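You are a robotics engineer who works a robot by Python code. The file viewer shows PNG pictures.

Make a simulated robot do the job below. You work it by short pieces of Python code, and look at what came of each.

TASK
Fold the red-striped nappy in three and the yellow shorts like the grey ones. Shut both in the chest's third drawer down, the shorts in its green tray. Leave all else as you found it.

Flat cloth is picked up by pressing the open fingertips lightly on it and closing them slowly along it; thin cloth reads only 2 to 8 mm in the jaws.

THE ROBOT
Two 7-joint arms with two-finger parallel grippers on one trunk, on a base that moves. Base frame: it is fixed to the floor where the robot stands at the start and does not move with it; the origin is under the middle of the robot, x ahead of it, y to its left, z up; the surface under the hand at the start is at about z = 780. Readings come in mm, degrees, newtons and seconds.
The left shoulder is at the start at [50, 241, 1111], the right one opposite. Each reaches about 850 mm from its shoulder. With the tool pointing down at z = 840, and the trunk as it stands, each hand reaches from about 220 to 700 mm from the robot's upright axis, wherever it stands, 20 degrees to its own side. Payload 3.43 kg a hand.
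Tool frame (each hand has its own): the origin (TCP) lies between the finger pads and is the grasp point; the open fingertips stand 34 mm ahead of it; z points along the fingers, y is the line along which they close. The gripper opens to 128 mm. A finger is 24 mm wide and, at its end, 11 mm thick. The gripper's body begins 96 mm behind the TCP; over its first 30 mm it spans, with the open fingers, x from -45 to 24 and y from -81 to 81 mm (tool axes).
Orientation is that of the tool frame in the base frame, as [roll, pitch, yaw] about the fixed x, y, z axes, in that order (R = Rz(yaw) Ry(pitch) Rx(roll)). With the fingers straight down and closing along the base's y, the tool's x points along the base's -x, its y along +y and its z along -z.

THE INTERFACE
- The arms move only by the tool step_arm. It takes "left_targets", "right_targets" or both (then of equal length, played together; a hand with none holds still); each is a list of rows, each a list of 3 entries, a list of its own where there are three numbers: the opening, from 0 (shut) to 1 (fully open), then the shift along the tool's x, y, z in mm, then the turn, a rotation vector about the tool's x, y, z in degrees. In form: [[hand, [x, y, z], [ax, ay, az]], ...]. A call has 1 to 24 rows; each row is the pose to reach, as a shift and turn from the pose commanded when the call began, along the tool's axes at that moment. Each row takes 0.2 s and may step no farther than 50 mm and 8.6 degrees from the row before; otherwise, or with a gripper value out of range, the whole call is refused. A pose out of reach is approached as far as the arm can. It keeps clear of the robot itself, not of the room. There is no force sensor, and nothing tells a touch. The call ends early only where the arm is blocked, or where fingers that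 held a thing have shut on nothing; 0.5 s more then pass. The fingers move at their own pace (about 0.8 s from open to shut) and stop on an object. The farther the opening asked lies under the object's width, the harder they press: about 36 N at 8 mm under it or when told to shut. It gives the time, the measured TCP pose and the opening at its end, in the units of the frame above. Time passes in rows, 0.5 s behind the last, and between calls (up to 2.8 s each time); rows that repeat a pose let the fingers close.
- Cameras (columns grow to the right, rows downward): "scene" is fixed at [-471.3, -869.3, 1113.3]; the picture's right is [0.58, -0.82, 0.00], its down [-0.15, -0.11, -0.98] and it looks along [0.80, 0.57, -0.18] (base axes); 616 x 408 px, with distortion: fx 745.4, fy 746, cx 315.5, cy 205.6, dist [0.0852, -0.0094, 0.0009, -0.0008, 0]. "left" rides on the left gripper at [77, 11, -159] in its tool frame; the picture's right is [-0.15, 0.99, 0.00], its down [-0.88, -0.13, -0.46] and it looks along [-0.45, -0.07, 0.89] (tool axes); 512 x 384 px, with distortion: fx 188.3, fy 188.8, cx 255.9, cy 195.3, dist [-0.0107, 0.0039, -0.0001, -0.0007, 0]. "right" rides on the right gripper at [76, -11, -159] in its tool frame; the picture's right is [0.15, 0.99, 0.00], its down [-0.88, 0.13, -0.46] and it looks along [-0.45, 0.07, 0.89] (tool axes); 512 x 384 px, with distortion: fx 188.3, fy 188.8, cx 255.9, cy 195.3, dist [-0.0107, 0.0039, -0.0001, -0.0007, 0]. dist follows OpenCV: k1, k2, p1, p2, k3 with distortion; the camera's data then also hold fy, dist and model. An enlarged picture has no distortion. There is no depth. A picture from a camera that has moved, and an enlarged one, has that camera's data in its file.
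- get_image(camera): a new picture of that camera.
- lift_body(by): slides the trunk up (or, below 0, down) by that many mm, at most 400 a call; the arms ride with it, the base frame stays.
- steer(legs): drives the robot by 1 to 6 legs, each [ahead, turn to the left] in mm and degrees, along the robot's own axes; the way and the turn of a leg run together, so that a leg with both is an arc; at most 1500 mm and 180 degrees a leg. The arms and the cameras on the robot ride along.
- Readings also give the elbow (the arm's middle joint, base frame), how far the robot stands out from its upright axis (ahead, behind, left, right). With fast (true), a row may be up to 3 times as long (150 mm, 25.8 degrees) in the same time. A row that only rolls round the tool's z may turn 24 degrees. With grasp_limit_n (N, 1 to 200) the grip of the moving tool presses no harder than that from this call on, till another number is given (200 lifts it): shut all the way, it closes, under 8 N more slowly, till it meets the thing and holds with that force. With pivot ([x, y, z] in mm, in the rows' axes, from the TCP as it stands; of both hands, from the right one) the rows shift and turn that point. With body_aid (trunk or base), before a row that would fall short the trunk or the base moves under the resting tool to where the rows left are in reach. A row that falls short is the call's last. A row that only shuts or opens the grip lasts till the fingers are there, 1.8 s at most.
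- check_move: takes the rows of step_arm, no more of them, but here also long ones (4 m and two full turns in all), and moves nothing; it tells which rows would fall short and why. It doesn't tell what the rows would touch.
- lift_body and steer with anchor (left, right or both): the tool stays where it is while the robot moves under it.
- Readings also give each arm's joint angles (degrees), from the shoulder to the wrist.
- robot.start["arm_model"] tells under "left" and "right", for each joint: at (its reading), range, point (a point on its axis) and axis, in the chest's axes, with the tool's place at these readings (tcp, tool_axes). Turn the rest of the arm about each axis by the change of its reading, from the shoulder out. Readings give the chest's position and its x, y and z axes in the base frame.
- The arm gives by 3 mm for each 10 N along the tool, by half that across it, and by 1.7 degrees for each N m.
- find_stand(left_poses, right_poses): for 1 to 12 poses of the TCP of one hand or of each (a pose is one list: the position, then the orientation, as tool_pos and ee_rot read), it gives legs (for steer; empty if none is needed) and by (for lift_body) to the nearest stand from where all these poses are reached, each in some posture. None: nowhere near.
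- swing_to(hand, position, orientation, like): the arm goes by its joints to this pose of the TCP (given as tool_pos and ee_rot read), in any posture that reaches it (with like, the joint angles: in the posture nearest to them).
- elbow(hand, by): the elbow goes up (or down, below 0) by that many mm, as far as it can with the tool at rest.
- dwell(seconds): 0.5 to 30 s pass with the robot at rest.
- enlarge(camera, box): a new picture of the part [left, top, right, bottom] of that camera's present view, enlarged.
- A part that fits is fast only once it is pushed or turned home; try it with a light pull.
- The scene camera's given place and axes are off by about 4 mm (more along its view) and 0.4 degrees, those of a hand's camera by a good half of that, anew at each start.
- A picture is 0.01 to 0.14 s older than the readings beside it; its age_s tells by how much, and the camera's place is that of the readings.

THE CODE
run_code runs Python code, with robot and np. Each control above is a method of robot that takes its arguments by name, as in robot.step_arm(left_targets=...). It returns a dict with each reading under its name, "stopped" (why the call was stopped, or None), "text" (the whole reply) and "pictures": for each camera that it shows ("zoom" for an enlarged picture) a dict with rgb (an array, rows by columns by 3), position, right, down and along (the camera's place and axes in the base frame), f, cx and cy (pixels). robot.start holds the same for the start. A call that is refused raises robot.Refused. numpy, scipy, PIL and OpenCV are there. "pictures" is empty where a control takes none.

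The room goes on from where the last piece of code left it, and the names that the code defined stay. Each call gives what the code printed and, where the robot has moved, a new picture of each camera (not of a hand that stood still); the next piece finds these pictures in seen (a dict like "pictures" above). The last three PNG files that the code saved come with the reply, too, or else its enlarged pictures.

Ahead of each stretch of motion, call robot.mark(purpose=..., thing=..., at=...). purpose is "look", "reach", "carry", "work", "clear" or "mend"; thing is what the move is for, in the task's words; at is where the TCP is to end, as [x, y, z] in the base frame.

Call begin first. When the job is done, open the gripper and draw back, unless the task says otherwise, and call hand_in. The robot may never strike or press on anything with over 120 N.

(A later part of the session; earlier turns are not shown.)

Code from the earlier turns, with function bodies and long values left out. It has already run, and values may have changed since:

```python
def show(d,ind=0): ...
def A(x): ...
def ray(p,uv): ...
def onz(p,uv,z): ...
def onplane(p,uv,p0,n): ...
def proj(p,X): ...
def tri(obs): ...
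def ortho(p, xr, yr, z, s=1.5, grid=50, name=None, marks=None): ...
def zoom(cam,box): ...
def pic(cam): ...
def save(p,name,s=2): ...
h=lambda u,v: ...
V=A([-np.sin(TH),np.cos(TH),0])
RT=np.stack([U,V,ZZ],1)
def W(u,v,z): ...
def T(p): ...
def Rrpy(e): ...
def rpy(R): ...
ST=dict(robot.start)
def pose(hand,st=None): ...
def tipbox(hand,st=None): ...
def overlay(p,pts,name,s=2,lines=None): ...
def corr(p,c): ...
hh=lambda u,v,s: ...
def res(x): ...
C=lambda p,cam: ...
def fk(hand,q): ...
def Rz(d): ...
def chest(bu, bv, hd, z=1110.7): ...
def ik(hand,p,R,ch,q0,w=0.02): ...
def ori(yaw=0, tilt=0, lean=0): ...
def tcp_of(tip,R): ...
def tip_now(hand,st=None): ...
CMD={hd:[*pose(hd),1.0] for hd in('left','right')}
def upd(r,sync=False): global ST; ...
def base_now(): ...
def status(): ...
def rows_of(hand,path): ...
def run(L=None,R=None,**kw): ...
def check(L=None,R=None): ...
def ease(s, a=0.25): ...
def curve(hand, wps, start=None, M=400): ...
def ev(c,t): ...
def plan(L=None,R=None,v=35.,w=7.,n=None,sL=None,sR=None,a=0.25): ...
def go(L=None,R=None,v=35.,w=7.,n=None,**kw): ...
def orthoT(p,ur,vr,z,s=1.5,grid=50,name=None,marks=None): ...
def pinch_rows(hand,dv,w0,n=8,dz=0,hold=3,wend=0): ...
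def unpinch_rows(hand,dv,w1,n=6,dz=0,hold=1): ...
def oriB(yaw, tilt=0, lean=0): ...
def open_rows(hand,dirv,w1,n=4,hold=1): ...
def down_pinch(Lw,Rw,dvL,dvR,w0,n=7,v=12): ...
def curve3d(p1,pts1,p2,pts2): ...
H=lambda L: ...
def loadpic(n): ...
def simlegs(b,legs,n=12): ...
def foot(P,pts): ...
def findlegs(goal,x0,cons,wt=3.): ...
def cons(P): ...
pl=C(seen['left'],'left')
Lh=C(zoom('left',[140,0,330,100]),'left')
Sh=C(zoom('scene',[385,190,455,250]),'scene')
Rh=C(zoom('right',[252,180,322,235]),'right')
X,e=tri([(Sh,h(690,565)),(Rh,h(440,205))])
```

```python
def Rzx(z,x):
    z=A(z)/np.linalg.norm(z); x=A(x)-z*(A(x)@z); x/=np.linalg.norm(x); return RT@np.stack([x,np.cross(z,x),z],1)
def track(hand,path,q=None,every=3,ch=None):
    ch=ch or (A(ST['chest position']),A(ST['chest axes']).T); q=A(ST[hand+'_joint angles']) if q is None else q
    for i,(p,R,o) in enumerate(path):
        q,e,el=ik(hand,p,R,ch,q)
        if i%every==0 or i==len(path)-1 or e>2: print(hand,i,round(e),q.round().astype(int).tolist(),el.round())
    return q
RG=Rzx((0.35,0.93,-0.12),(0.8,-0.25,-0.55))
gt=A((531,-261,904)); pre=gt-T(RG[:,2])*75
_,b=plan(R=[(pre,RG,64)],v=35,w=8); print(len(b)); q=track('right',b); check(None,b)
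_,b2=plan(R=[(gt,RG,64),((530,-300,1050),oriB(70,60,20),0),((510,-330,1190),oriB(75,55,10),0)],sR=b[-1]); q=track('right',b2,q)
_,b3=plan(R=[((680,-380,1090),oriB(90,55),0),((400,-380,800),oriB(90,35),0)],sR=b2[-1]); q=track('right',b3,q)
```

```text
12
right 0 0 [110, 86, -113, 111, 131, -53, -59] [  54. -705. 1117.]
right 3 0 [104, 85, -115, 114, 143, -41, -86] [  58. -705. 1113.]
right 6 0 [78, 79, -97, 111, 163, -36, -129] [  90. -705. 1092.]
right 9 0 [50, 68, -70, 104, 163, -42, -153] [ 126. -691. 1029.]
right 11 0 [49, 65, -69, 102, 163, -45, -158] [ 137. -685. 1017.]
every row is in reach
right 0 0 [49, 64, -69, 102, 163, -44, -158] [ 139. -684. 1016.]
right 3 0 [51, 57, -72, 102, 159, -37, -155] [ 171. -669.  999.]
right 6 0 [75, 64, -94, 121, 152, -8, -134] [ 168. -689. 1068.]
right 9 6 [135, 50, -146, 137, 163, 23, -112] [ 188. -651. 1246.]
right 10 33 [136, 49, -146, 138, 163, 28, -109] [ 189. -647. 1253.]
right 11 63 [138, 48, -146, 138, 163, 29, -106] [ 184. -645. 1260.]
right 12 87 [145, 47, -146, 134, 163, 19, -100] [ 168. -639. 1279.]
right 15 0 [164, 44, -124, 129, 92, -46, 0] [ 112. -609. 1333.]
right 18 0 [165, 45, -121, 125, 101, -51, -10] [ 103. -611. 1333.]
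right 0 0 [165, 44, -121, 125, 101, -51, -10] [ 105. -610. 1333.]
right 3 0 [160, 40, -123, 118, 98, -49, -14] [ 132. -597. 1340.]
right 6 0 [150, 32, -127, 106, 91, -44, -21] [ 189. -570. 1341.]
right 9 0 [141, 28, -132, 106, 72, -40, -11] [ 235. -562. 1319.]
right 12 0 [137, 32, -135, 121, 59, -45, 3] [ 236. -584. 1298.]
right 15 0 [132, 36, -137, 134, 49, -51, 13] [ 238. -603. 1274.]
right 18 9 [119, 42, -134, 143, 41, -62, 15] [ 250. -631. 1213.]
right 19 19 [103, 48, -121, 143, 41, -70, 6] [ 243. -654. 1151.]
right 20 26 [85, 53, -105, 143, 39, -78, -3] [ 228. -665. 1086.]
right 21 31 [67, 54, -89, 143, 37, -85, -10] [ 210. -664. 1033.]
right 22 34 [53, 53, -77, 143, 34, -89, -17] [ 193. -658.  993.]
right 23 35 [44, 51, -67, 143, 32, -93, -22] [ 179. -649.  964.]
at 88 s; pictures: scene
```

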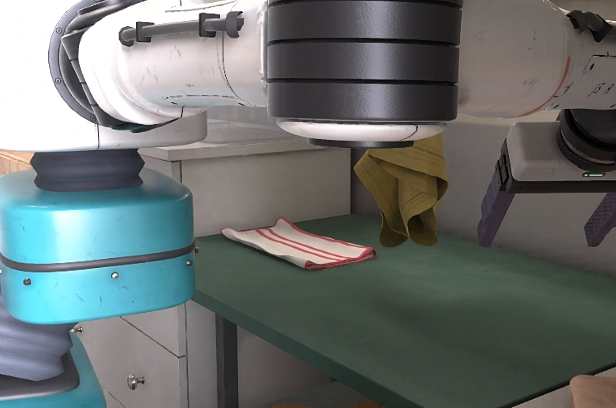

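```python
def quiet(hand,path,q=None,ch=None):
    ch=ch or (A(ST['chest position']),A(ST['chest axes']).T); q=A(ST[hand+'_joint angles']) if q is None else q; em=0; Q=[]
    for p,R,o in path:
        q,e,el=ik(hand,p,R,ch,q); em=max(em,e); Q.append(q)
    return q,round(em),el.round(),A(Q)
c0=A((500,-240,0))
for dy,sh in[(0,(0,0,25)),(-20,(30,0,25)),(-35,(40,20,25)),(-50,(50,20,25))]:
  for zt,xr in[(-0.12,-0.55),(-0.35,-0.55),(-0.35,-0.9),(-0.12,-0.3)]:
    Rg=RT@Rz(dy)@RT.T@Rzx((0.35,0.93,zt),(0.8,-0.25,xr)); g=Rz(dy)@(A((531,-261,879))-c0)+c0+A(sh)
    _,b=plan(R=[(g-T(Rg[:,2])*70,Rg,64),(g,Rg,64)]); q,e,el,Q=quiet('right',b)
    print(dy,zt,xr,e,q.round(),el,'q5max',Q[:,4].max().round(),'q7min',Q[:,6].min().round())
```

```text
0 -0.12 -0.55 0 [  51.   54.  -72.  101.  157.  -35. -154.] [ 182. -662.  993.] q5max 163.0 q7min -157.0
0 -0.35 -0.55 0 [  83.   56. -102.  106.  160.  -27. -147.] [ 212. -673. 1082.] q5max 160.0 q7min -147.0
0 -0.35 -0.9 0 [  83.   56. -103.  106.  161.  -27. -134.] [ 213. -673. 1083.] q5max 161.0 q7min -134.0
0 -0.12 -0.3 0 [  50.   54.  -71.  101.  156.  -35. -166.] [ 182. -661.  991.] q5max 163.0 q7min -170.0
-20 -0.12 -0.55 0 [  44.   58.  -69.  116.  155.   -5. -153.] [ 153. -668.  985.] q5max 163.0 q7min -157.0
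-20 -0.35 -0.55 0 [  94.   56. -119.  120.  133.    6. -111.] [ 210. -675. 1114.] q5max 133.0 q7min -112.0
-20 -0.35 -0.9 0 [  93.   57. -118.  120.  135.    6. -100.] [ 209. -676. 1112.] q5max 136.0 q7min -101.0
-20 -0.12 -0.3 0 [  43.   58.  -69.  116.  153.   -5. -165.] [ 153. -668.  984.] q5max 163.0 q7min -169.0
-35 -0.12 -0.55 0 [ 48.  54. -82. 127. -32. -27.  33.] [ 176. -659.  981.] q5max 130.0 q7min -59.0
-35 -0.35 -0.55 0 [ 71.  54. -96. 131.   0. -34.  17.] [ 214. -665. 1045.] q5max 130.0 q7min -57.0
-35 -0.35 -0.9 0 [ 69.  54. -93. 131.   2. -34.  28.] [ 211. -665. 1038.] q5max 130.0 q7min -57.0
-35 -0.12 -0.3 0 [ 57.  54. -92. 127. -38. -30.  29.] [ 190. -663. 1002.] q5max 130.0 q7min -60.0
-50 -0.12 -0.55 22 [ 44.  45. -84. 131. -32. -54.  27.] [ 198. -628.  946.] q5max 130.0 q7min -57.0
-50 -0.35 -0.55 37 [ 37.  40. -64. 135.  -2. -61.  -3.] [ 194. -607.  917.] q5max 129.0 q7min -56.0
-50 -0.35 -0.9 35 [ 40.  41. -67. 135.  -3. -61.  14.] [ 201. -612.  927.] q5max 129.0 q7min -56.0
-50 -0.12 -0.3 25 [ 40.  44. -79. 131. -31. -52.  10.] [ 187. -624.  933.] q5max 130.0 q7min -57.0
at 88 s; pictures: none, as the robot has not moved
```

```python
RG=Rzx((0.35,0.93,-0.2),(0.8,-0.25,-0.55))
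gt=A((531,-261,904)); pre=gt-T(RG[:,2])*75
L_,R_=plan(L=[((500,-240,1230),ori(-45,60),0)],R=[(pre,RG,64)],v=35,w=7)
check(L_,R_)
robot.mark(purpose='reach',thing='yellow shorts, first waist corner',at=tcp_of(gt,RG).round().tolist())
run(L_,R_); status()
```

```text
every row is in reach
t 91.3 stopped None base [  75.2 -151.1  -11.6] chest z 1110.9
left tip [ 500.2 -240.6 1229.7] err [ 0.2 -0.6 -0.2] 0.2 w 3.4 q [130, 37, -75, 120, 86, -72, 62] elb [ 397.  206. 1281.]
right tip [ 505.1 -330.1  918.4] err [ 0.  -0.3 -0.4] 0.1 w 65.0 q [58, 66, -77, 104, 161, -42, -154] elb [ 142. -690. 1041.]
at 91 s; pictures: scene, right, left
```

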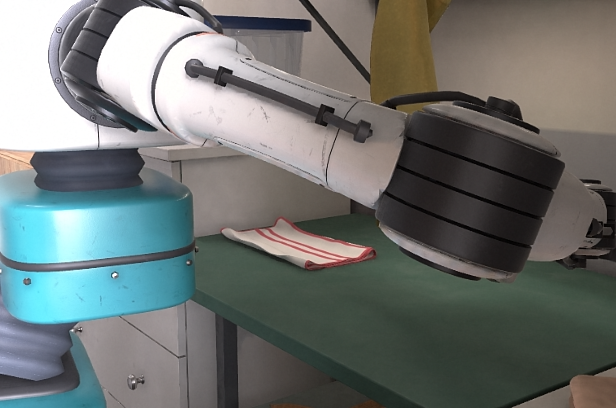

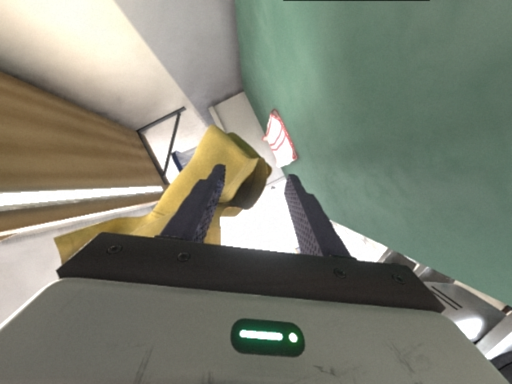

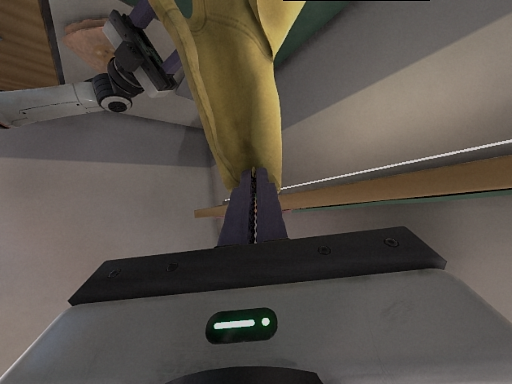

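```python
Sh=C(zoom('scene',[345,140,505,260]),'scene'); Rh=C(zoom('right',[186,90,346,230]),'right')
def pads(tip,R,w):
    p=W(*tip); return [p+R@A([x,s*w/2,z]) for s in(-1,1) for x,z in[(-12,0),(12,0),(-12,-25),(12,-25)]]+[p]
overlay(Sh,pads(gt,RG,64)+[W(533,-284,902)],'a.png'); overlay(Rh,pads(gt,RG,64)+[W(533,-284,902)],'b.png')
```

```text
at 92 s; pictures: a.png, b.png
```

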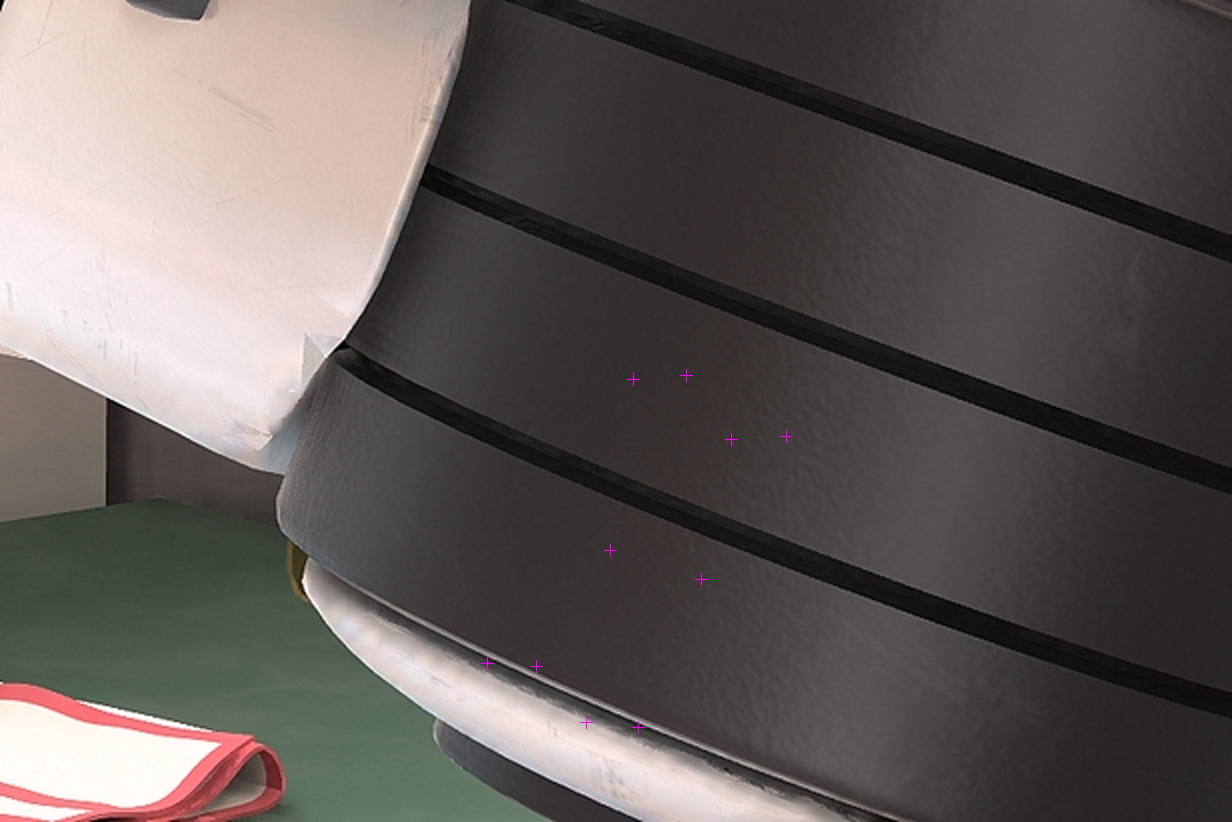

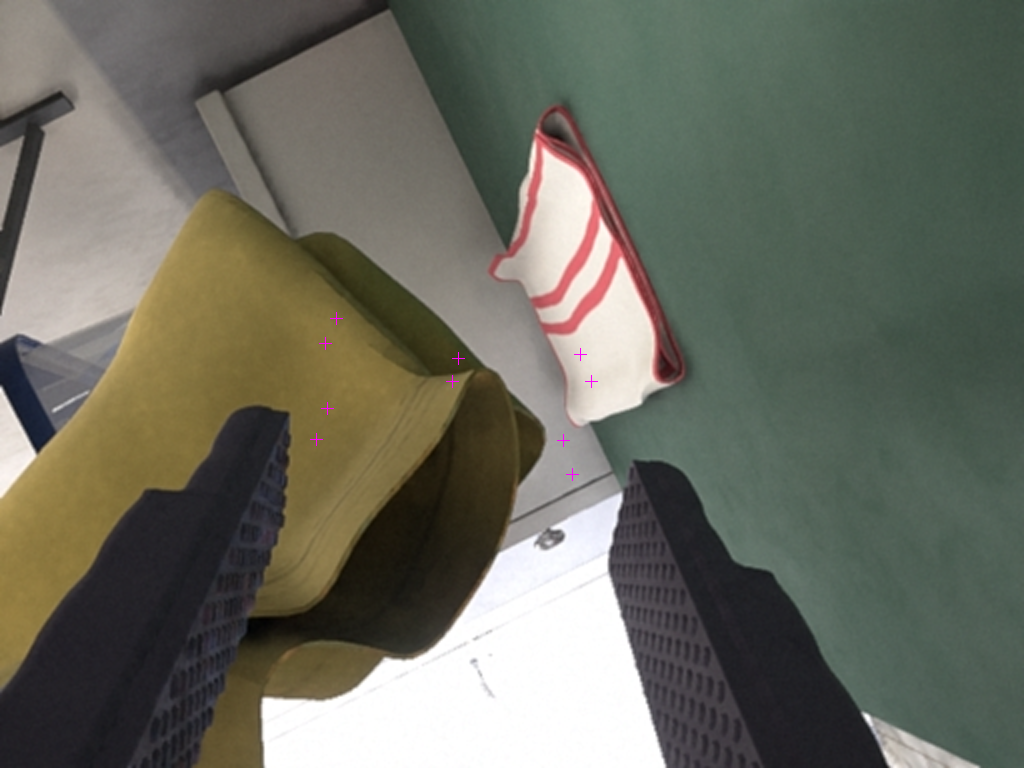

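```python
g2=gt+T(RG[:,1])*4-T(RG[:,0])*3
_,b=plan(R=[(g2,RG,64)],v=22)
sv=list(CMD['right']); CMD['right']=list(b[-1]); b+=pinch_rows('right',(0,0,0),64,n=5); CMD['right']=sv
run(None,b); status()
save(zoom('right',[186,110,346,250]),'a.png')
```

```text
t 105.8 stopped None base [  75.2 -151.1  -11.6] chest z 1110.6
left tip [ 500.3 -240.5 1229.6] err [ 0.3 -0.5 -0.3] 0.2 w 3.4 q [130, 37, -75, 120, 87, -72, 62] elb [ 397.  206. 1281.]
right tip [ 526.9 -259.3  902.2] err [ 0.5  0.3 -0.1] 0.1 w 3.6 q [50, 55, -68, 104, 144, -35, -141] elb [ 179. -663.  991.]
at 106 s; pictures: scene, right, a.png
```

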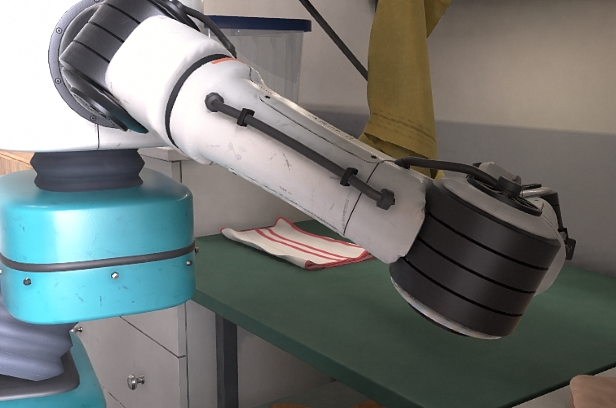

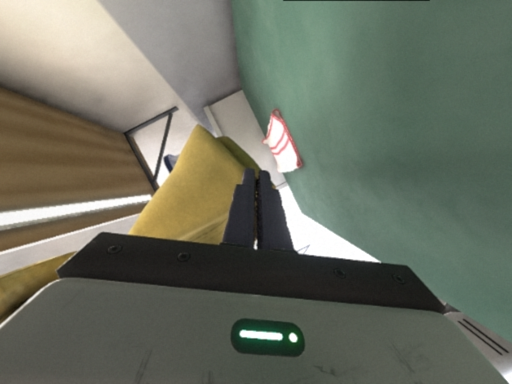

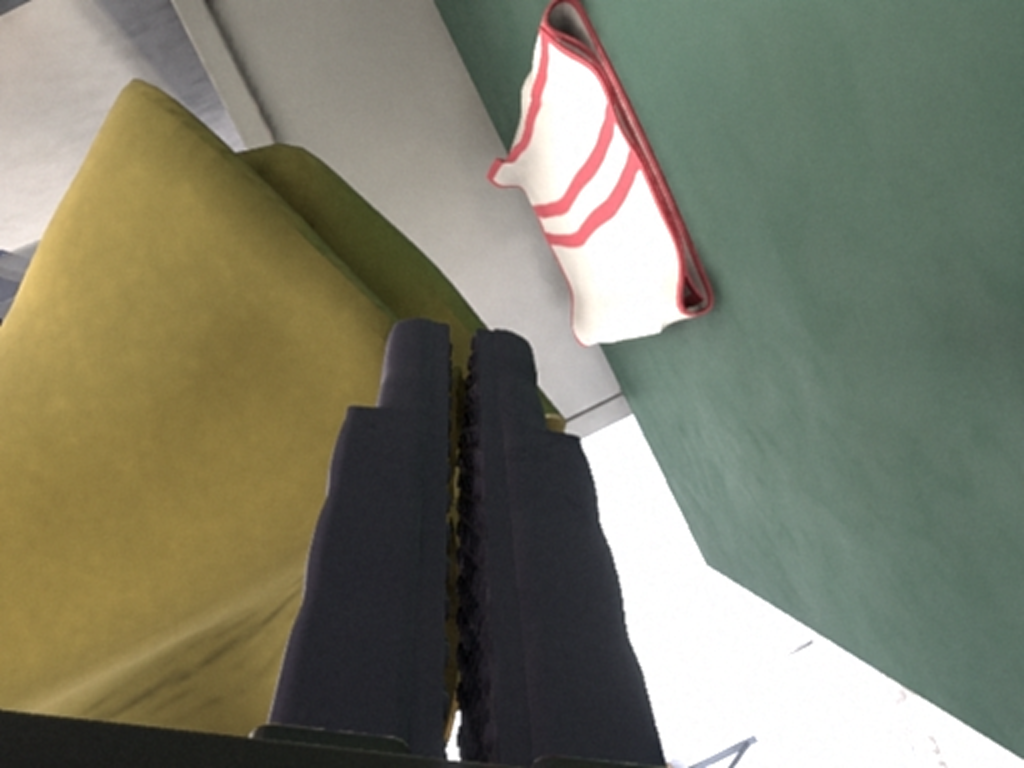

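```python
Rm=Rzx((0.35,0.6,-0.72),(0.6,-0.75,-0.25)); Re=Rzx((0.6,0.3,-0.74),(0.35,-0.93,-0.05))
L_,R_=plan(L=[((520,-150,1150),ori(-48,58),0),((520,-130,1000),ori(-52,55),0)],R=[((525,-330,1000),Rm,0),((510,-340,1170),Re,0)],v=30,w=6)
print(len(L_)); track('right',R_); track('left',L_); check(L_,R_)
print([round(np.linalg.norm((a[0]+a[1][:,2]*30)-(b[0]+b[1][:,2]*30))) for a,b in zip(L_,R_)])
```

```text
16
right 0 0 [51, 55, -68, 105, 143, -35, -139] [ 179. -665.  996.]
right 3 0 [67, 59, -76, 108, 131, -38, -120] [ 186. -678. 1045.]
right 6 0 [87, 59, -81, 110, 116, -54, -94] [ 200. -680. 1106.]
right 9 0 [105, 56, -79, 114, 106, -66, -71] [ 205. -673. 1161.]
right 12 0 [118, 52, -77, 113, 104, -76, -56] [ 209. -657. 1212.]
right 15 0 [122, 49, -76, 112, 104, -80, -51] [ 209. -649. 1231.]
left 0 0 [130, 37, -75, 121, 87, -72, 62] [ 397.  209. 1279.]
left 3 0 [128, 44, -75, 124, 88, -71, 58] [ 392.  239. 1259.]
left 6 0 [123, 56, -75, 131, 89, -67, 51] [ 374.  288. 1217.]
left 9 0 [115, 66, -79, 139, 84, -60, 46] [ 353.  322. 1174.]
left 12 6 [105, 71, -86, 143, 74, -52, 43] [ 340.  337. 1143.]
left 13 8 [103, 72, -87, 143, 72, -50, 42] [ 339.  338. 1138.]
left 14 9 [101, 72, -88, 143, 70, -49, 41] [ 339.  338. 1134.]
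left 15 9 [100, 72, -88, 143, 70, -49, 41] [ 339.  338. 1132.]
left hand would fall short: row 14, 15, 16 (row 14: joint 4 at its end (1 is at the shoulder); short by 17.0 mm and 0.0 degrees; the last pose is in reach with the trunk moved by -50.0 mm; with body_aid the robot looks for a place from which the rows are in reach)
[330, 325, 318, 307, 294, 280, 264, 243, 221, 208, 207, 219, 238, 257, 269, 274]
at 106 s; pictures: scene
```

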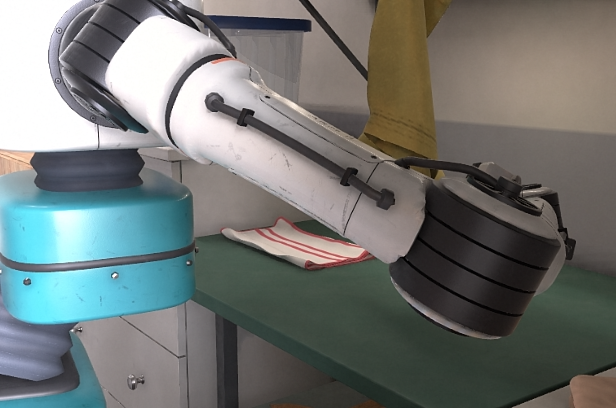

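```python
L_,R_=plan(L=[((535,-160,1140),ori(-58,60),0),((545,-165,960),ori(-68,62),0)],R=[((525,-330,1000),Rm,0),((510,-340,1170),Re,0)],v=30,w=6)
L_+= [(L_[-1][0],L_[-1][1],o) for o in(0.2,0.45,0.6,0.6)]; R_+=[R_[-1]]*4
check(L_,R_)
robot.mark(purpose='work',thing='yellow shorts, hang them from the waist corner',at=tcp_of((510,-340,1170),Re).round().tolist())
run(L_,R_); status()
```

```text
every row is in reach
t 110.9 stopped None base [  75.2 -151.1  -11.6] chest z 1110.1
left tip [ 545.3 -164.6  960.3] err [0.3 0.4 0.3] 0.0 w 76.4 q [86, 71, -90, 132, 78, -26, 9] elb [ 345.  335. 1101.]
right tip [ 510.4 -340.3 1169.8] err [ 0.5 -0.3 -0.1] 0.2 w 3.6 q [121, 49, -74, 111, 103, -81, -51] elb [ 214. -648. 1227.]
at 111 s; pictures: scene, right, left
```

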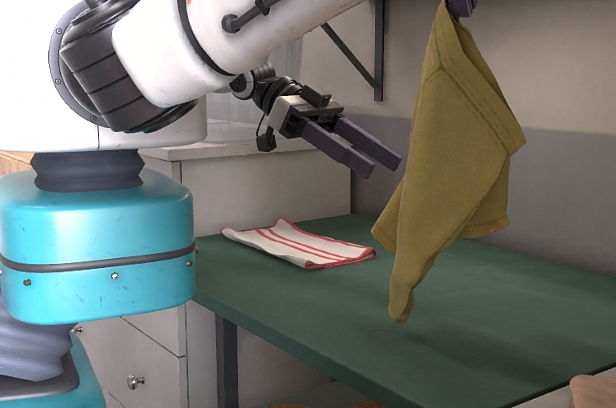

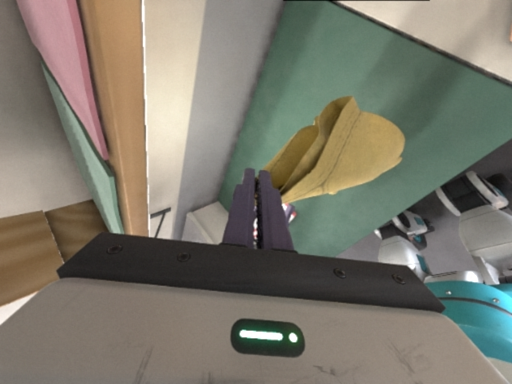

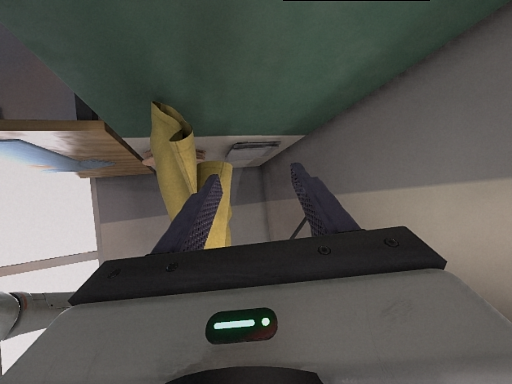

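```python
Sh=C(zoom('scene',[340,0,560,340]),'scene'); save(Sh,'a.png')
save(zoom('right',[220,70,420,230]),'b.png'); save(zoom('left',[120,80,330,260]),'c.png')
```

```text
at 115 s; pictures: a.png, b.png, c.png
```

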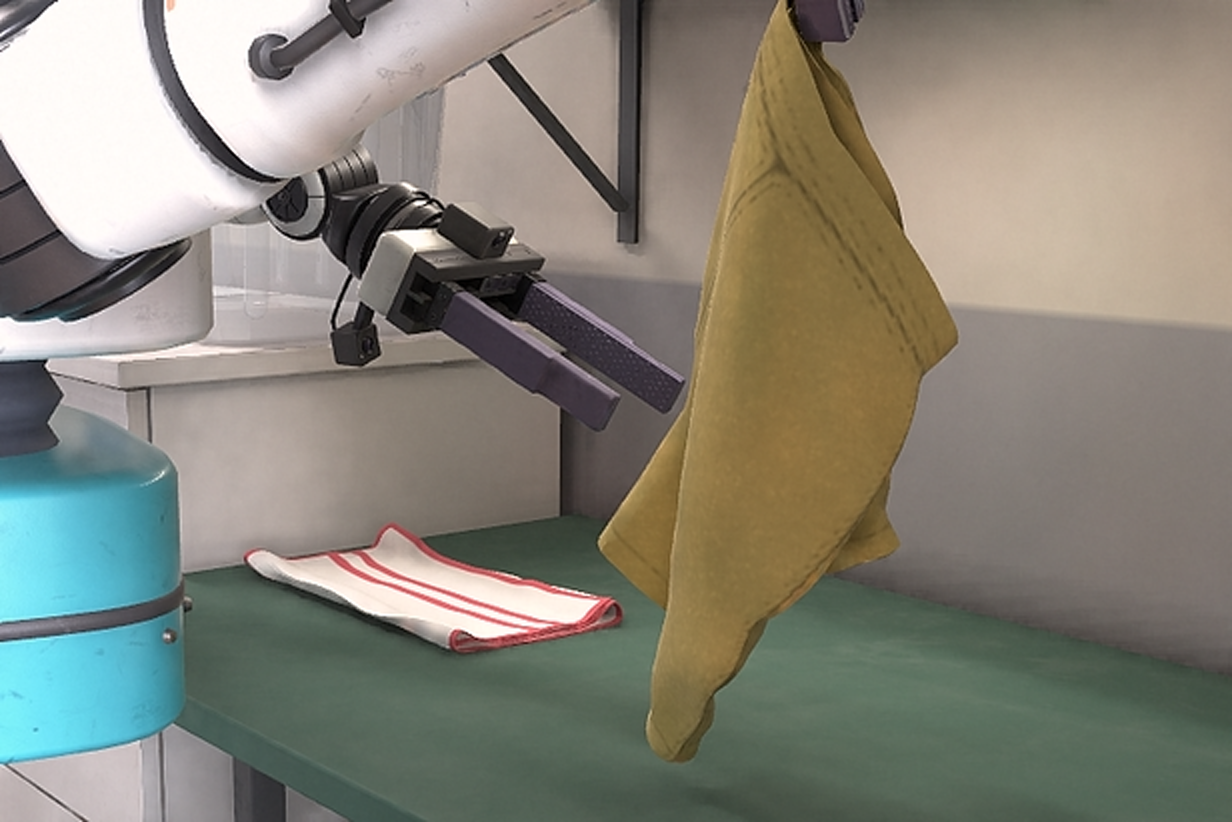

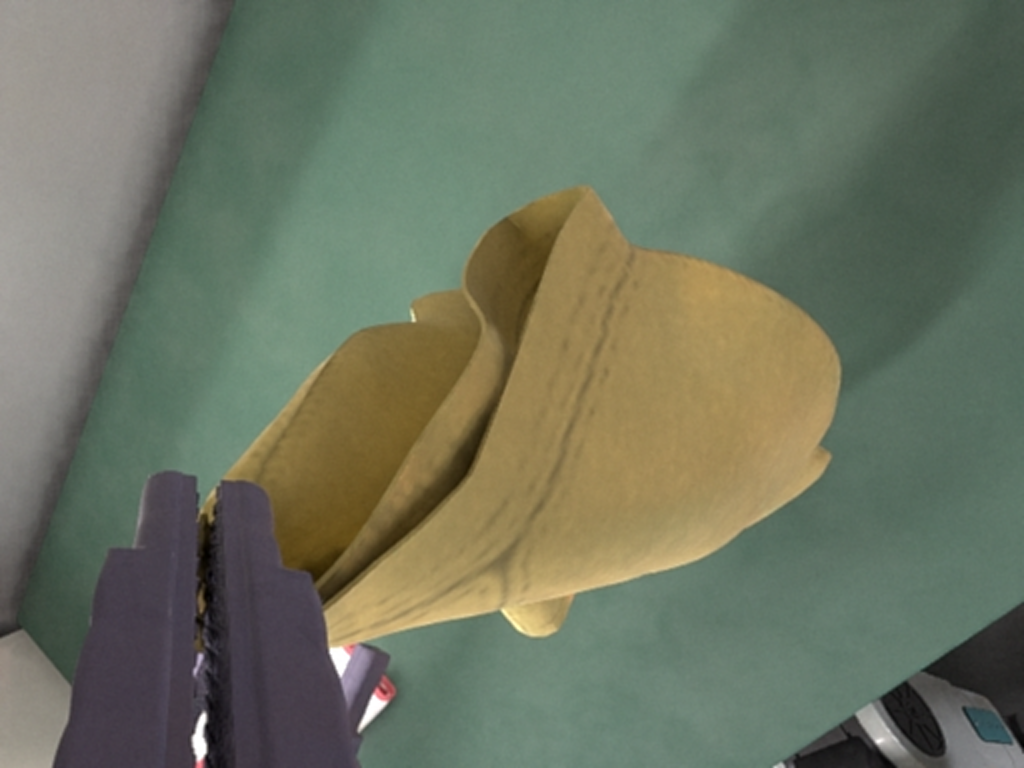

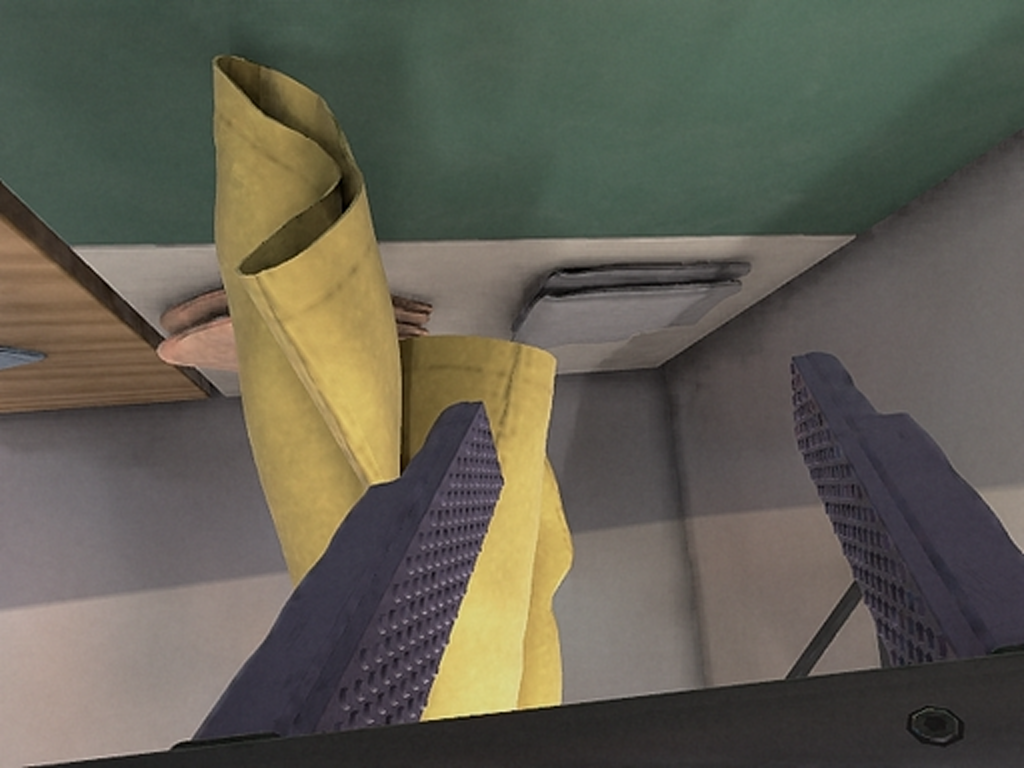

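```python
Sh=C(zoom('scene',[340,0,560,340]),'scene'); Rh=C(zoom('right',[220,70,420,230]),'right'); save(Sh,'a.png'); save(Rh,'b.png')
Rs=Rzx((0.33,0.12,-0.94),(-0.78,0.63,0)); Rs1=Rzx((0.45,0.2,-0.87),(-0.8,-0.6,0))
L_,R_=plan(L=[((545,-130,1030),ori(-70,62),70)],R=[((505,-340,1167),Rs1,0),((505,-340,1165),Rs,0)],v=30,w=8)
print(len(L_)); track('right',R_); track('left',L_,every=8); check(L_,R_)
```

```text
26
right 0 0 [121, 49, -74, 111, 103, -81, -51] [ 214. -648. 1227.]
right 3 0 [122, 47, -75, 110, 104, -83, -42] [ 217. -643. 1233.]
right 6 0 [124, 45, -77, 106, 106, -86, -24] [ 224. -632. 1246.]
right 9 0 [126, 42, -80, 102, 109, -88, -2] [ 228. -622. 1258.]
right 12 0 [129, 40, -83, 99, 111, -90, 20] [ 230. -613. 1269.]
right 15 0 [131, 38, -86, 97, 113, -91, 42] [ 232. -604. 1279.]
right 18 0 [133, 36, -89, 94, 116, -91, 64] [ 232. -595. 1290.]
right 21 0 [135, 34, -92, 91, 118, -92, 82] [ 233. -586. 1299.]
right 24 0 [136, 33, -93, 90, 119, -92, 90] [ 233. -581. 1303.]
right 25 0 [136, 33, -94, 90, 119, -92, 90] [ 233. -581. 1303.]
left 0 0 [86, 71, -90, 132, 78, -26, 9] [ 345.  335. 1101.]
left 8 0 [89, 73, -89, 132, 88, -28, 2] [ 334.  342. 1108.]
left 16 0 [91, 76, -85, 131, 99, -32, -6] [ 322.  349. 1114.]
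left 24 0 [93, 77, -83, 130, 106, -36, -10] [ 316.  353. 1117.]
left 25 0 [93, 77, -83, 130, 106, -36, -10] [ 316.  353. 1117.]
every row is in reach
at 119 s; pictures: scene, a.png, b.png
```

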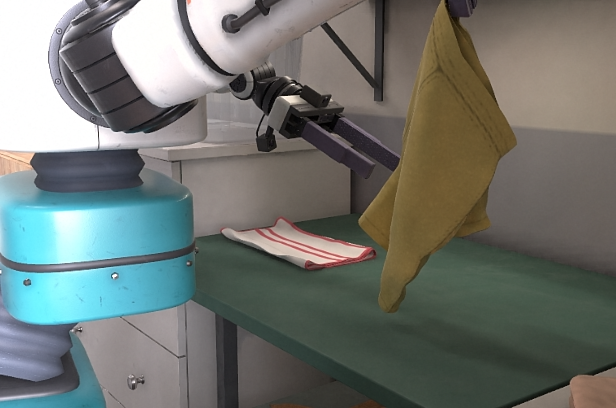

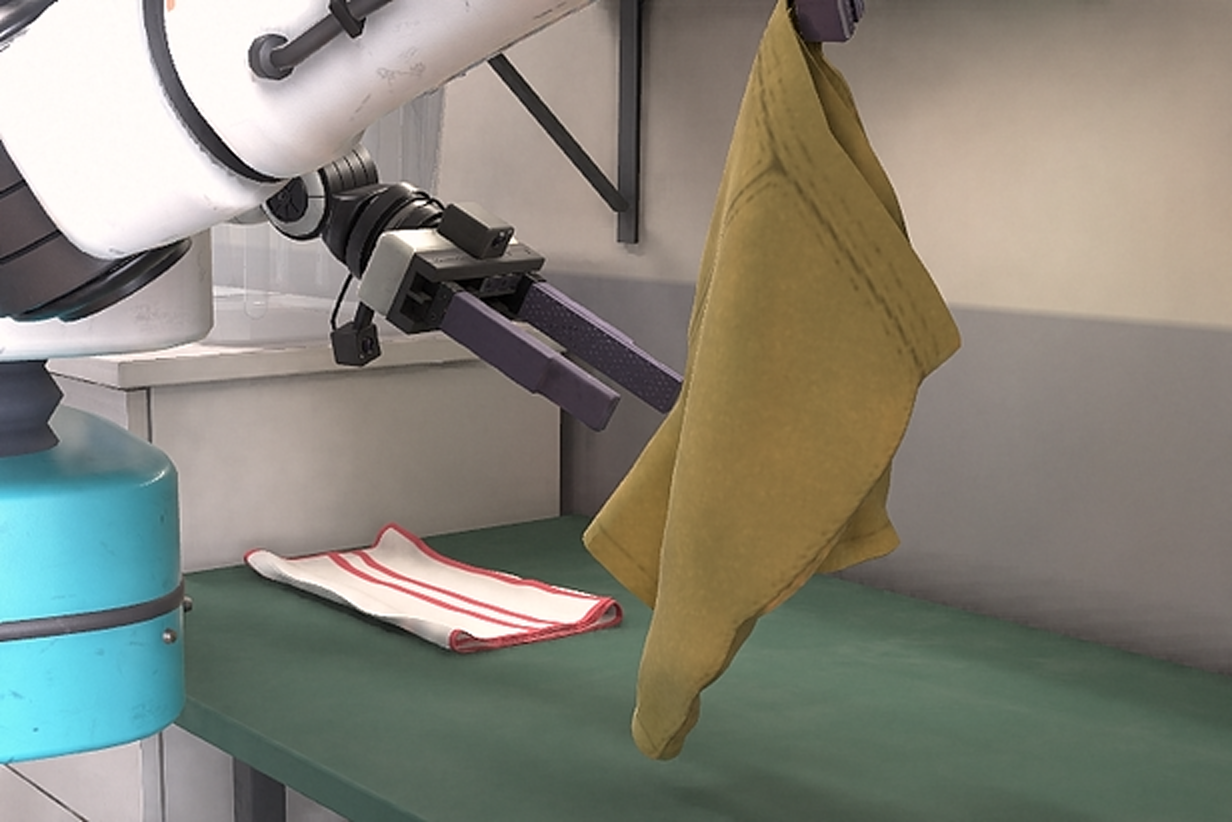

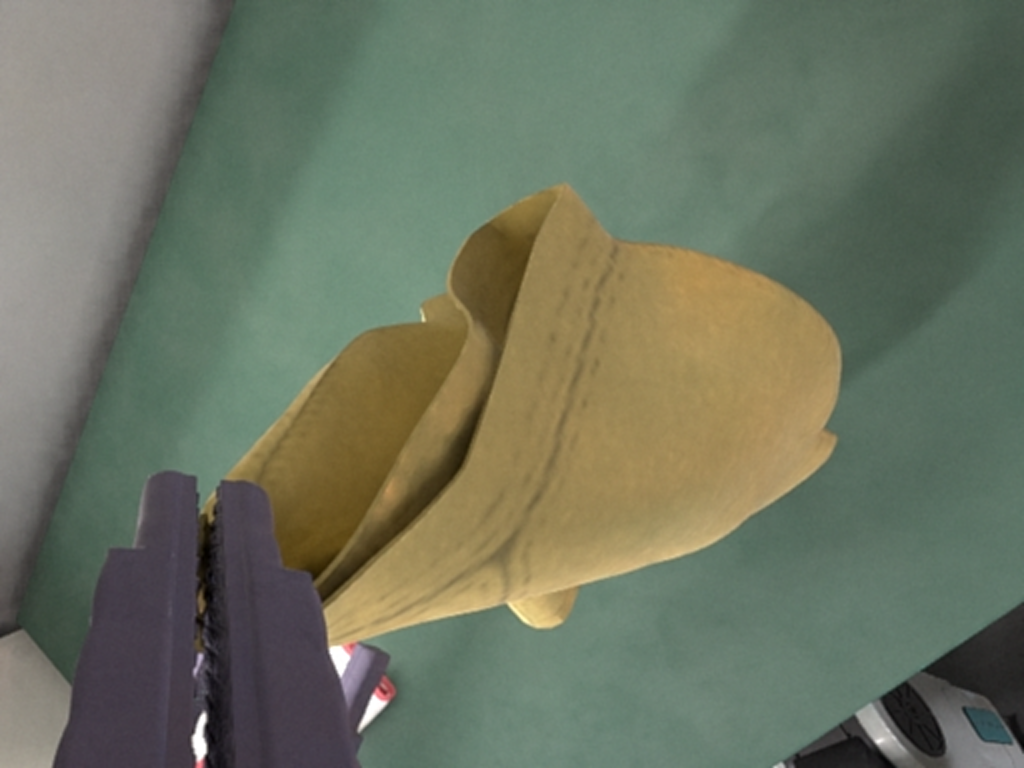

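```python
pr=C(seen['right'],'right') if 'right' in seen else C(pic('right'),'right')
def line_v(obs):
    M=[];b=[]
    for p,uvs in obs:
        o=T(p['position'])
        for r_ in T(ray(p,uvs)):
            n=A([r_[2],-r_[0]]); n/=np.linalg.norm(n); M.append(n); b.append(n@o[[0,2]])
    return np.linalg.lstsq(A(M),A(b),rcond=None)[0].round(0)
print('shelf top edge',line_v([(pl,[(290,224),(510,221)]),(pr,[(88,10),(118,220)])]),'bottom edge',line_v([(pl,[(290,209),(510,186)]),(pr,[(143,10),(147,220)])]))
print('W1',T(tri([(Sh,h(960,338)),(Rh,h(565,185))])[0]),'band',T(tri([(Sh,h(923,375)),(Rh,h(615,240))])[0]))
robot.mark(purpose='work',thing='yellow shorts, turn the free waist corner to the left hand',at=tcp_of((505,-340,1165),Rs).round().tolist())
idx=np.linspace(0,len(L_)-1,24).round().astype(int)
L_,R_=plan(L=[((545,-130,1030),ori(-70,62),70)],R=[((502,-340,1167),Rs1,0),((495,-340,1165),Rs,0)],v=30,w=8.4)
print(len(L_)); 
if len(L_)>24: L_,R_=plan(L=[((545,-130,1030),ori(-70,62),70)],R=[((502,-340,1167),Rs1,0),((495,-340,1165),Rs,0)],v=30,w=8.4,a=0.2)
run(L_,R_); status()
```

```text
shelf top edge [ 611. 1273.] bottom edge [ 595. 1246.]
W1 [ 531.81084507 -407.61900437 1023.91634709] band [ 514.71544613 -399.96874049 1006.52085202]
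25
t 124.0 stopped None base [  75.2 -151.2  -11.6] chest z 1109.7
left tip [ 545.3 -130.  1029.8] err [ 0.4 -0.  -0.2] 0.2 w 70.5 q [92, 77, -82, 130, 106, -36, -10] elb [ 316.  353. 1116.]
right tip [ 495.6 -341.  1164.4] err [ 0.6 -0.8 -0.6] 0.3 w 3.6 q [136, 34, -93, 92, 119, -93, 92] elb [ 230. -585. 1301.]
at 124 s; pictures: scene, right, left
```

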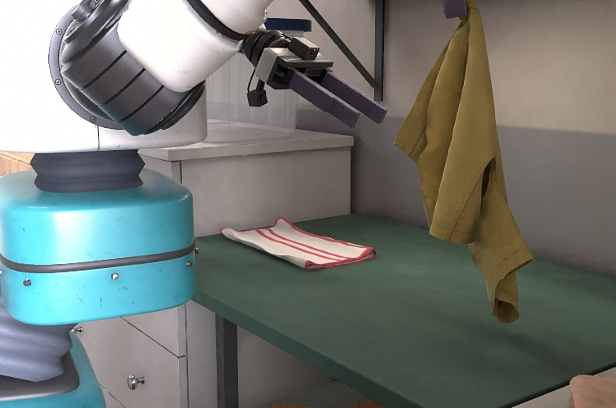

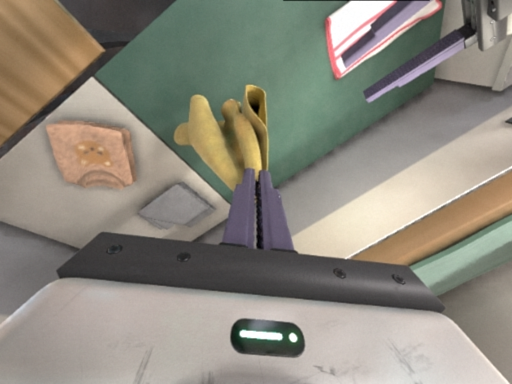

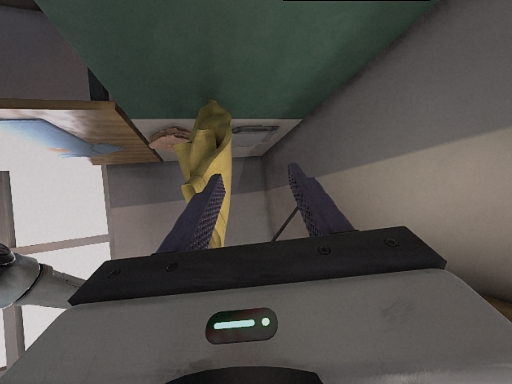

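```python
Sh=C(zoom('scene',[370,60,500,190]),'scene'); Rh=C(zoom('right',[190,70,310,180]),'right'); Lh=C(zoom('left',[150,130,280,250]),'left')
save(Sh,'a.png'); save(Rh,'b.png'); save(Lh,'c.png')
```

```text
at 128 s; pictures: a.png, b.png, c.png
```

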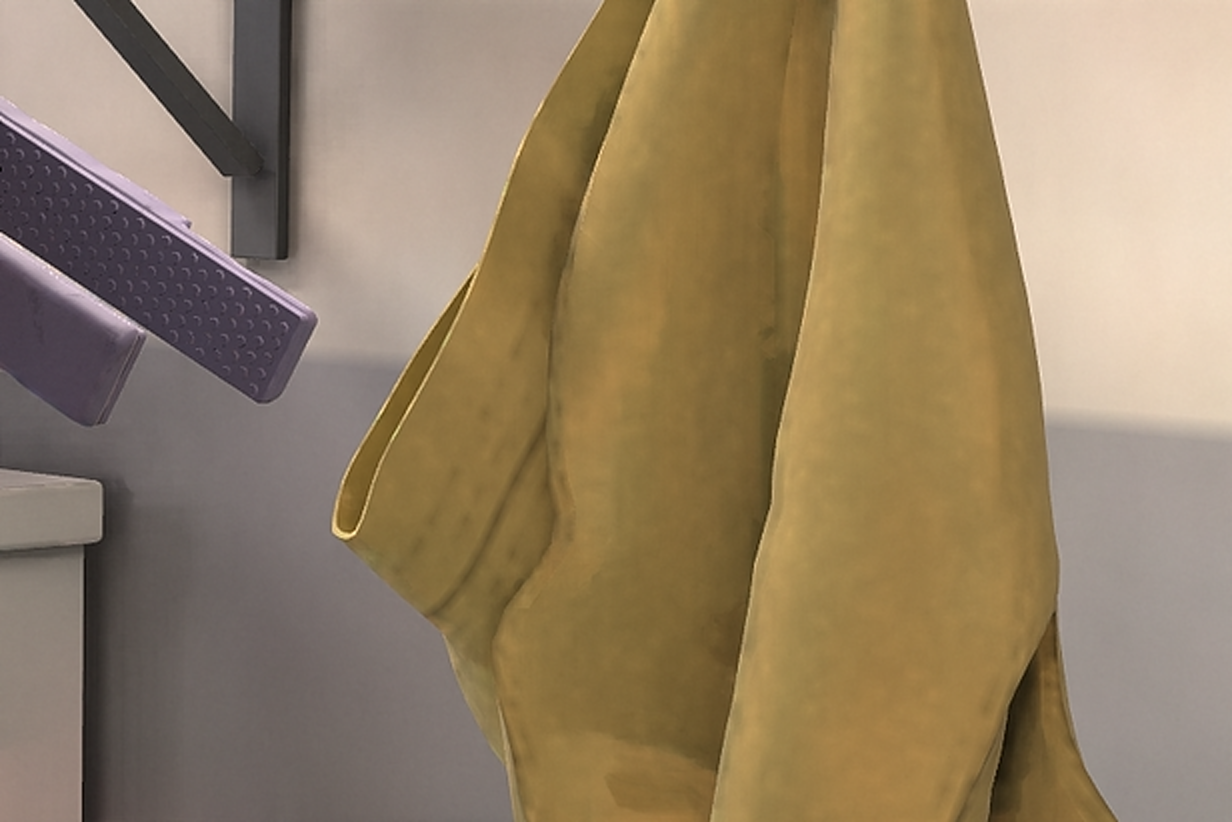

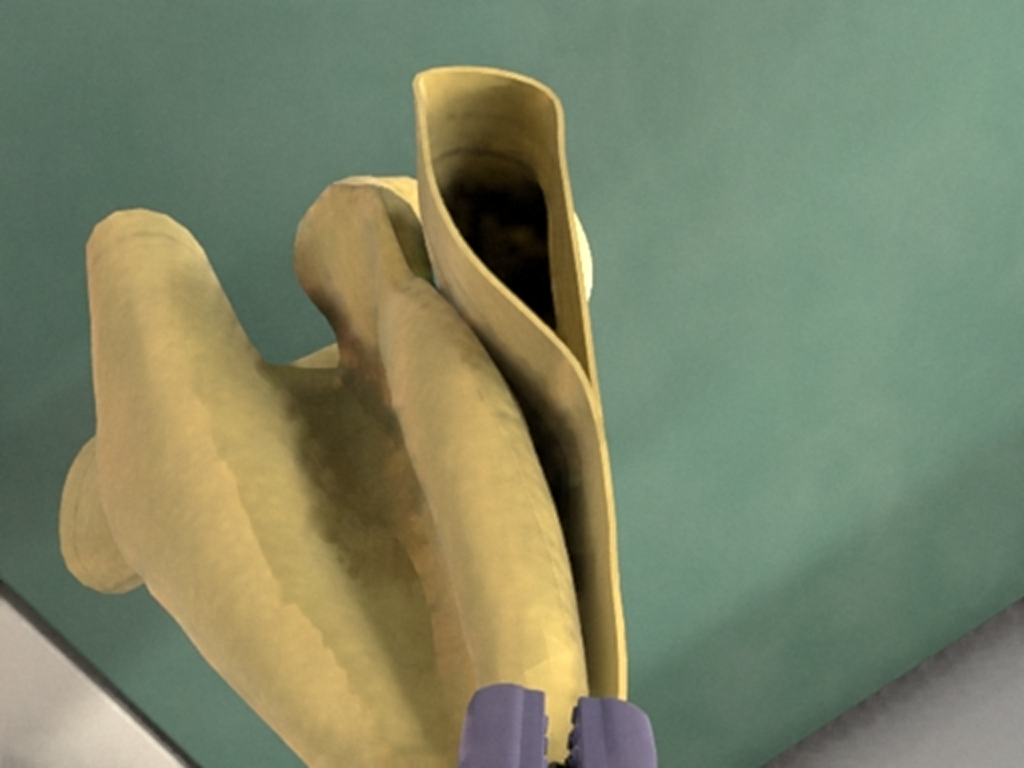

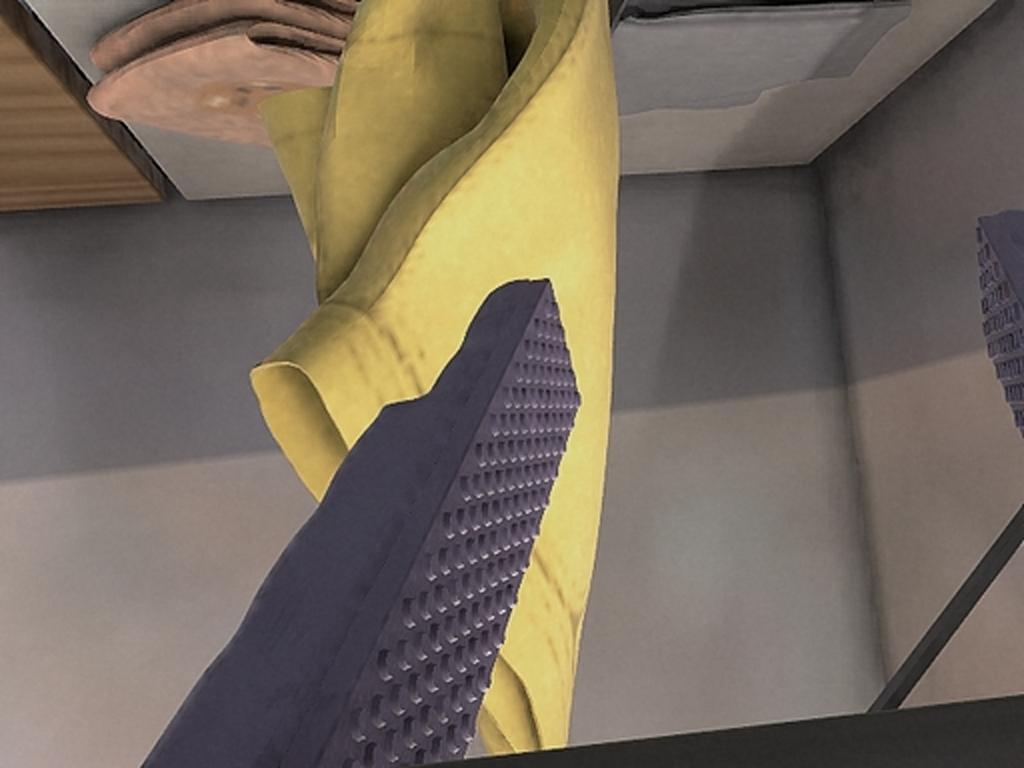

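```python
for nm,o in dict(cornerA=[(Sh,h(349,539)),(Rh,h(420,74)),(Lh,h(252,372))],cornerB=[(Sh,h(334,527)),(Rh,h(552,88)),(Lh,h(300,364))],band=[(Sh,h(440,625)),(Lh,h(335,305))]).items():
    X,e=tri(o); print(nm,T(X).round(0),e)
print(curve3d(Sh,H([(375,470),(410,400),(455,320),(490,240),(530,130)]),Rh,H([(420,80),(430,170),(470,255),(560,345),(600,420),(620,600),(622,700)])))
print(curve3d(Sh,H([(350,465),(400,380),(450,300)]),Rh,H([(555,95),(565,180),(580,280),(595,390)])))
```

```text
cornerA [ 443. -294. 1014.] [0.4 1.8 1.7]
cornerB [ 459. -271. 1015.] [1.7 3.3 3.2]
band [ 464. -297.  996.] [0.6 0.6]
[[ 445.6 -297.5 1027.2    0. ]
 [ 449.9 -302.3 1040.7    0. ]
 [ 457.4 -306.2 1055.8    0. ]
 [ 465.9 -306.3 1070.6    0. ]
 [ 479.5 -302.4 1091.1    0. ]]
[[ 461.1 -273.1 1025.5    0. ]
 [ 467.2 -280.4 1042.5    0. ]
 [ 473.8 -287.2 1058.1    0. ]]
at 128 s; pictures: none, as the robot has not moved
```

```python
RL=ori(-46,62); gl=A((468,-296,1008)); prel=gl-T(RL[:,2])*62
L_,_=plan(L=[(prel-T(RL[:,2])*35+A((25,25,0)),ori(-52,62),60),(prel,RL,58)],v=30); track('left',L_,every=4); check(L_)
robot.mark(purpose='reach',thing='yellow shorts, second waist corner',at=tcp_of(gl,RL).round().tolist())
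run(L_); status()
Sh=C(zoom('scene',[350,70,470,190]),'scene'); Rh=C(zoom('right',[190,30,320,180]),'right'); Lh=C(zoom('left',[186,100,326,240]),'left')
for p,n in((Sh,'a.png'),(Rh,'b.png'),(Lh,'c.png')): overlay(p,pads(gl,RL,58),n)
```

```text
left 0 0 [93, 77, -82, 131, 103, -36, -7] [ 315.  353. 1117.]
left 3 15 [98, 72, -80, 143, 79, -43, 32] [ 341.  337. 1130.]
left 4 33 [103, 65, -80, 143, 78, -49, 41] [ 367.  316. 1147.]
left 5 45 [109, 55, -80, 143, 76, -57, 55] [ 398.  279. 1177.]
left 6 46 [112, 41, -79, 143, 70, -69, 73] [ 431.  218. 1206.]
left 7 37 [111, 29, -79, 143, 61, -81, 86] [ 454.  155. 1212.]
left 8 30 [107, 23, -80, 143, 55, -87, 90] [ 466.  124. 1198.]
left 9 29 [104, 22, -79, 143, 53, -90, 89] [ 471.  115. 1183.]
left hand would fall short: row 4, 5, 6, 7, 8, 9, 10 (row 4: joint 4 at its end (1 is at the shoulder); short by 15.0 mm and 2.0 degrees; the last pose is in reach with the trunk moved by -100.0 mm; with body_aid the robot looks for a place from which the rows are in reach)
t 130.3 stopped None base [  75.2 -151.1  -11.6] chest z 1109.7
left tip [ 497.4 -158.  1041.9] err [ 74.8 103.8   4.8] 17.3 w 65.0 q [97, 74, -81, 144, 78, -40, 29] elb [ 329.  346. 1125.]
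right tip [ 495.6 -340.5 1164.5] err [ 0.7 -0.4 -0.5] 0.2 w 3.6 q [136, 34, -92, 92, 119, -93, 92] elb [ 230. -585. 1301.]
at 130 s; pictures: scene, left, a.png, b.png, c.png
```

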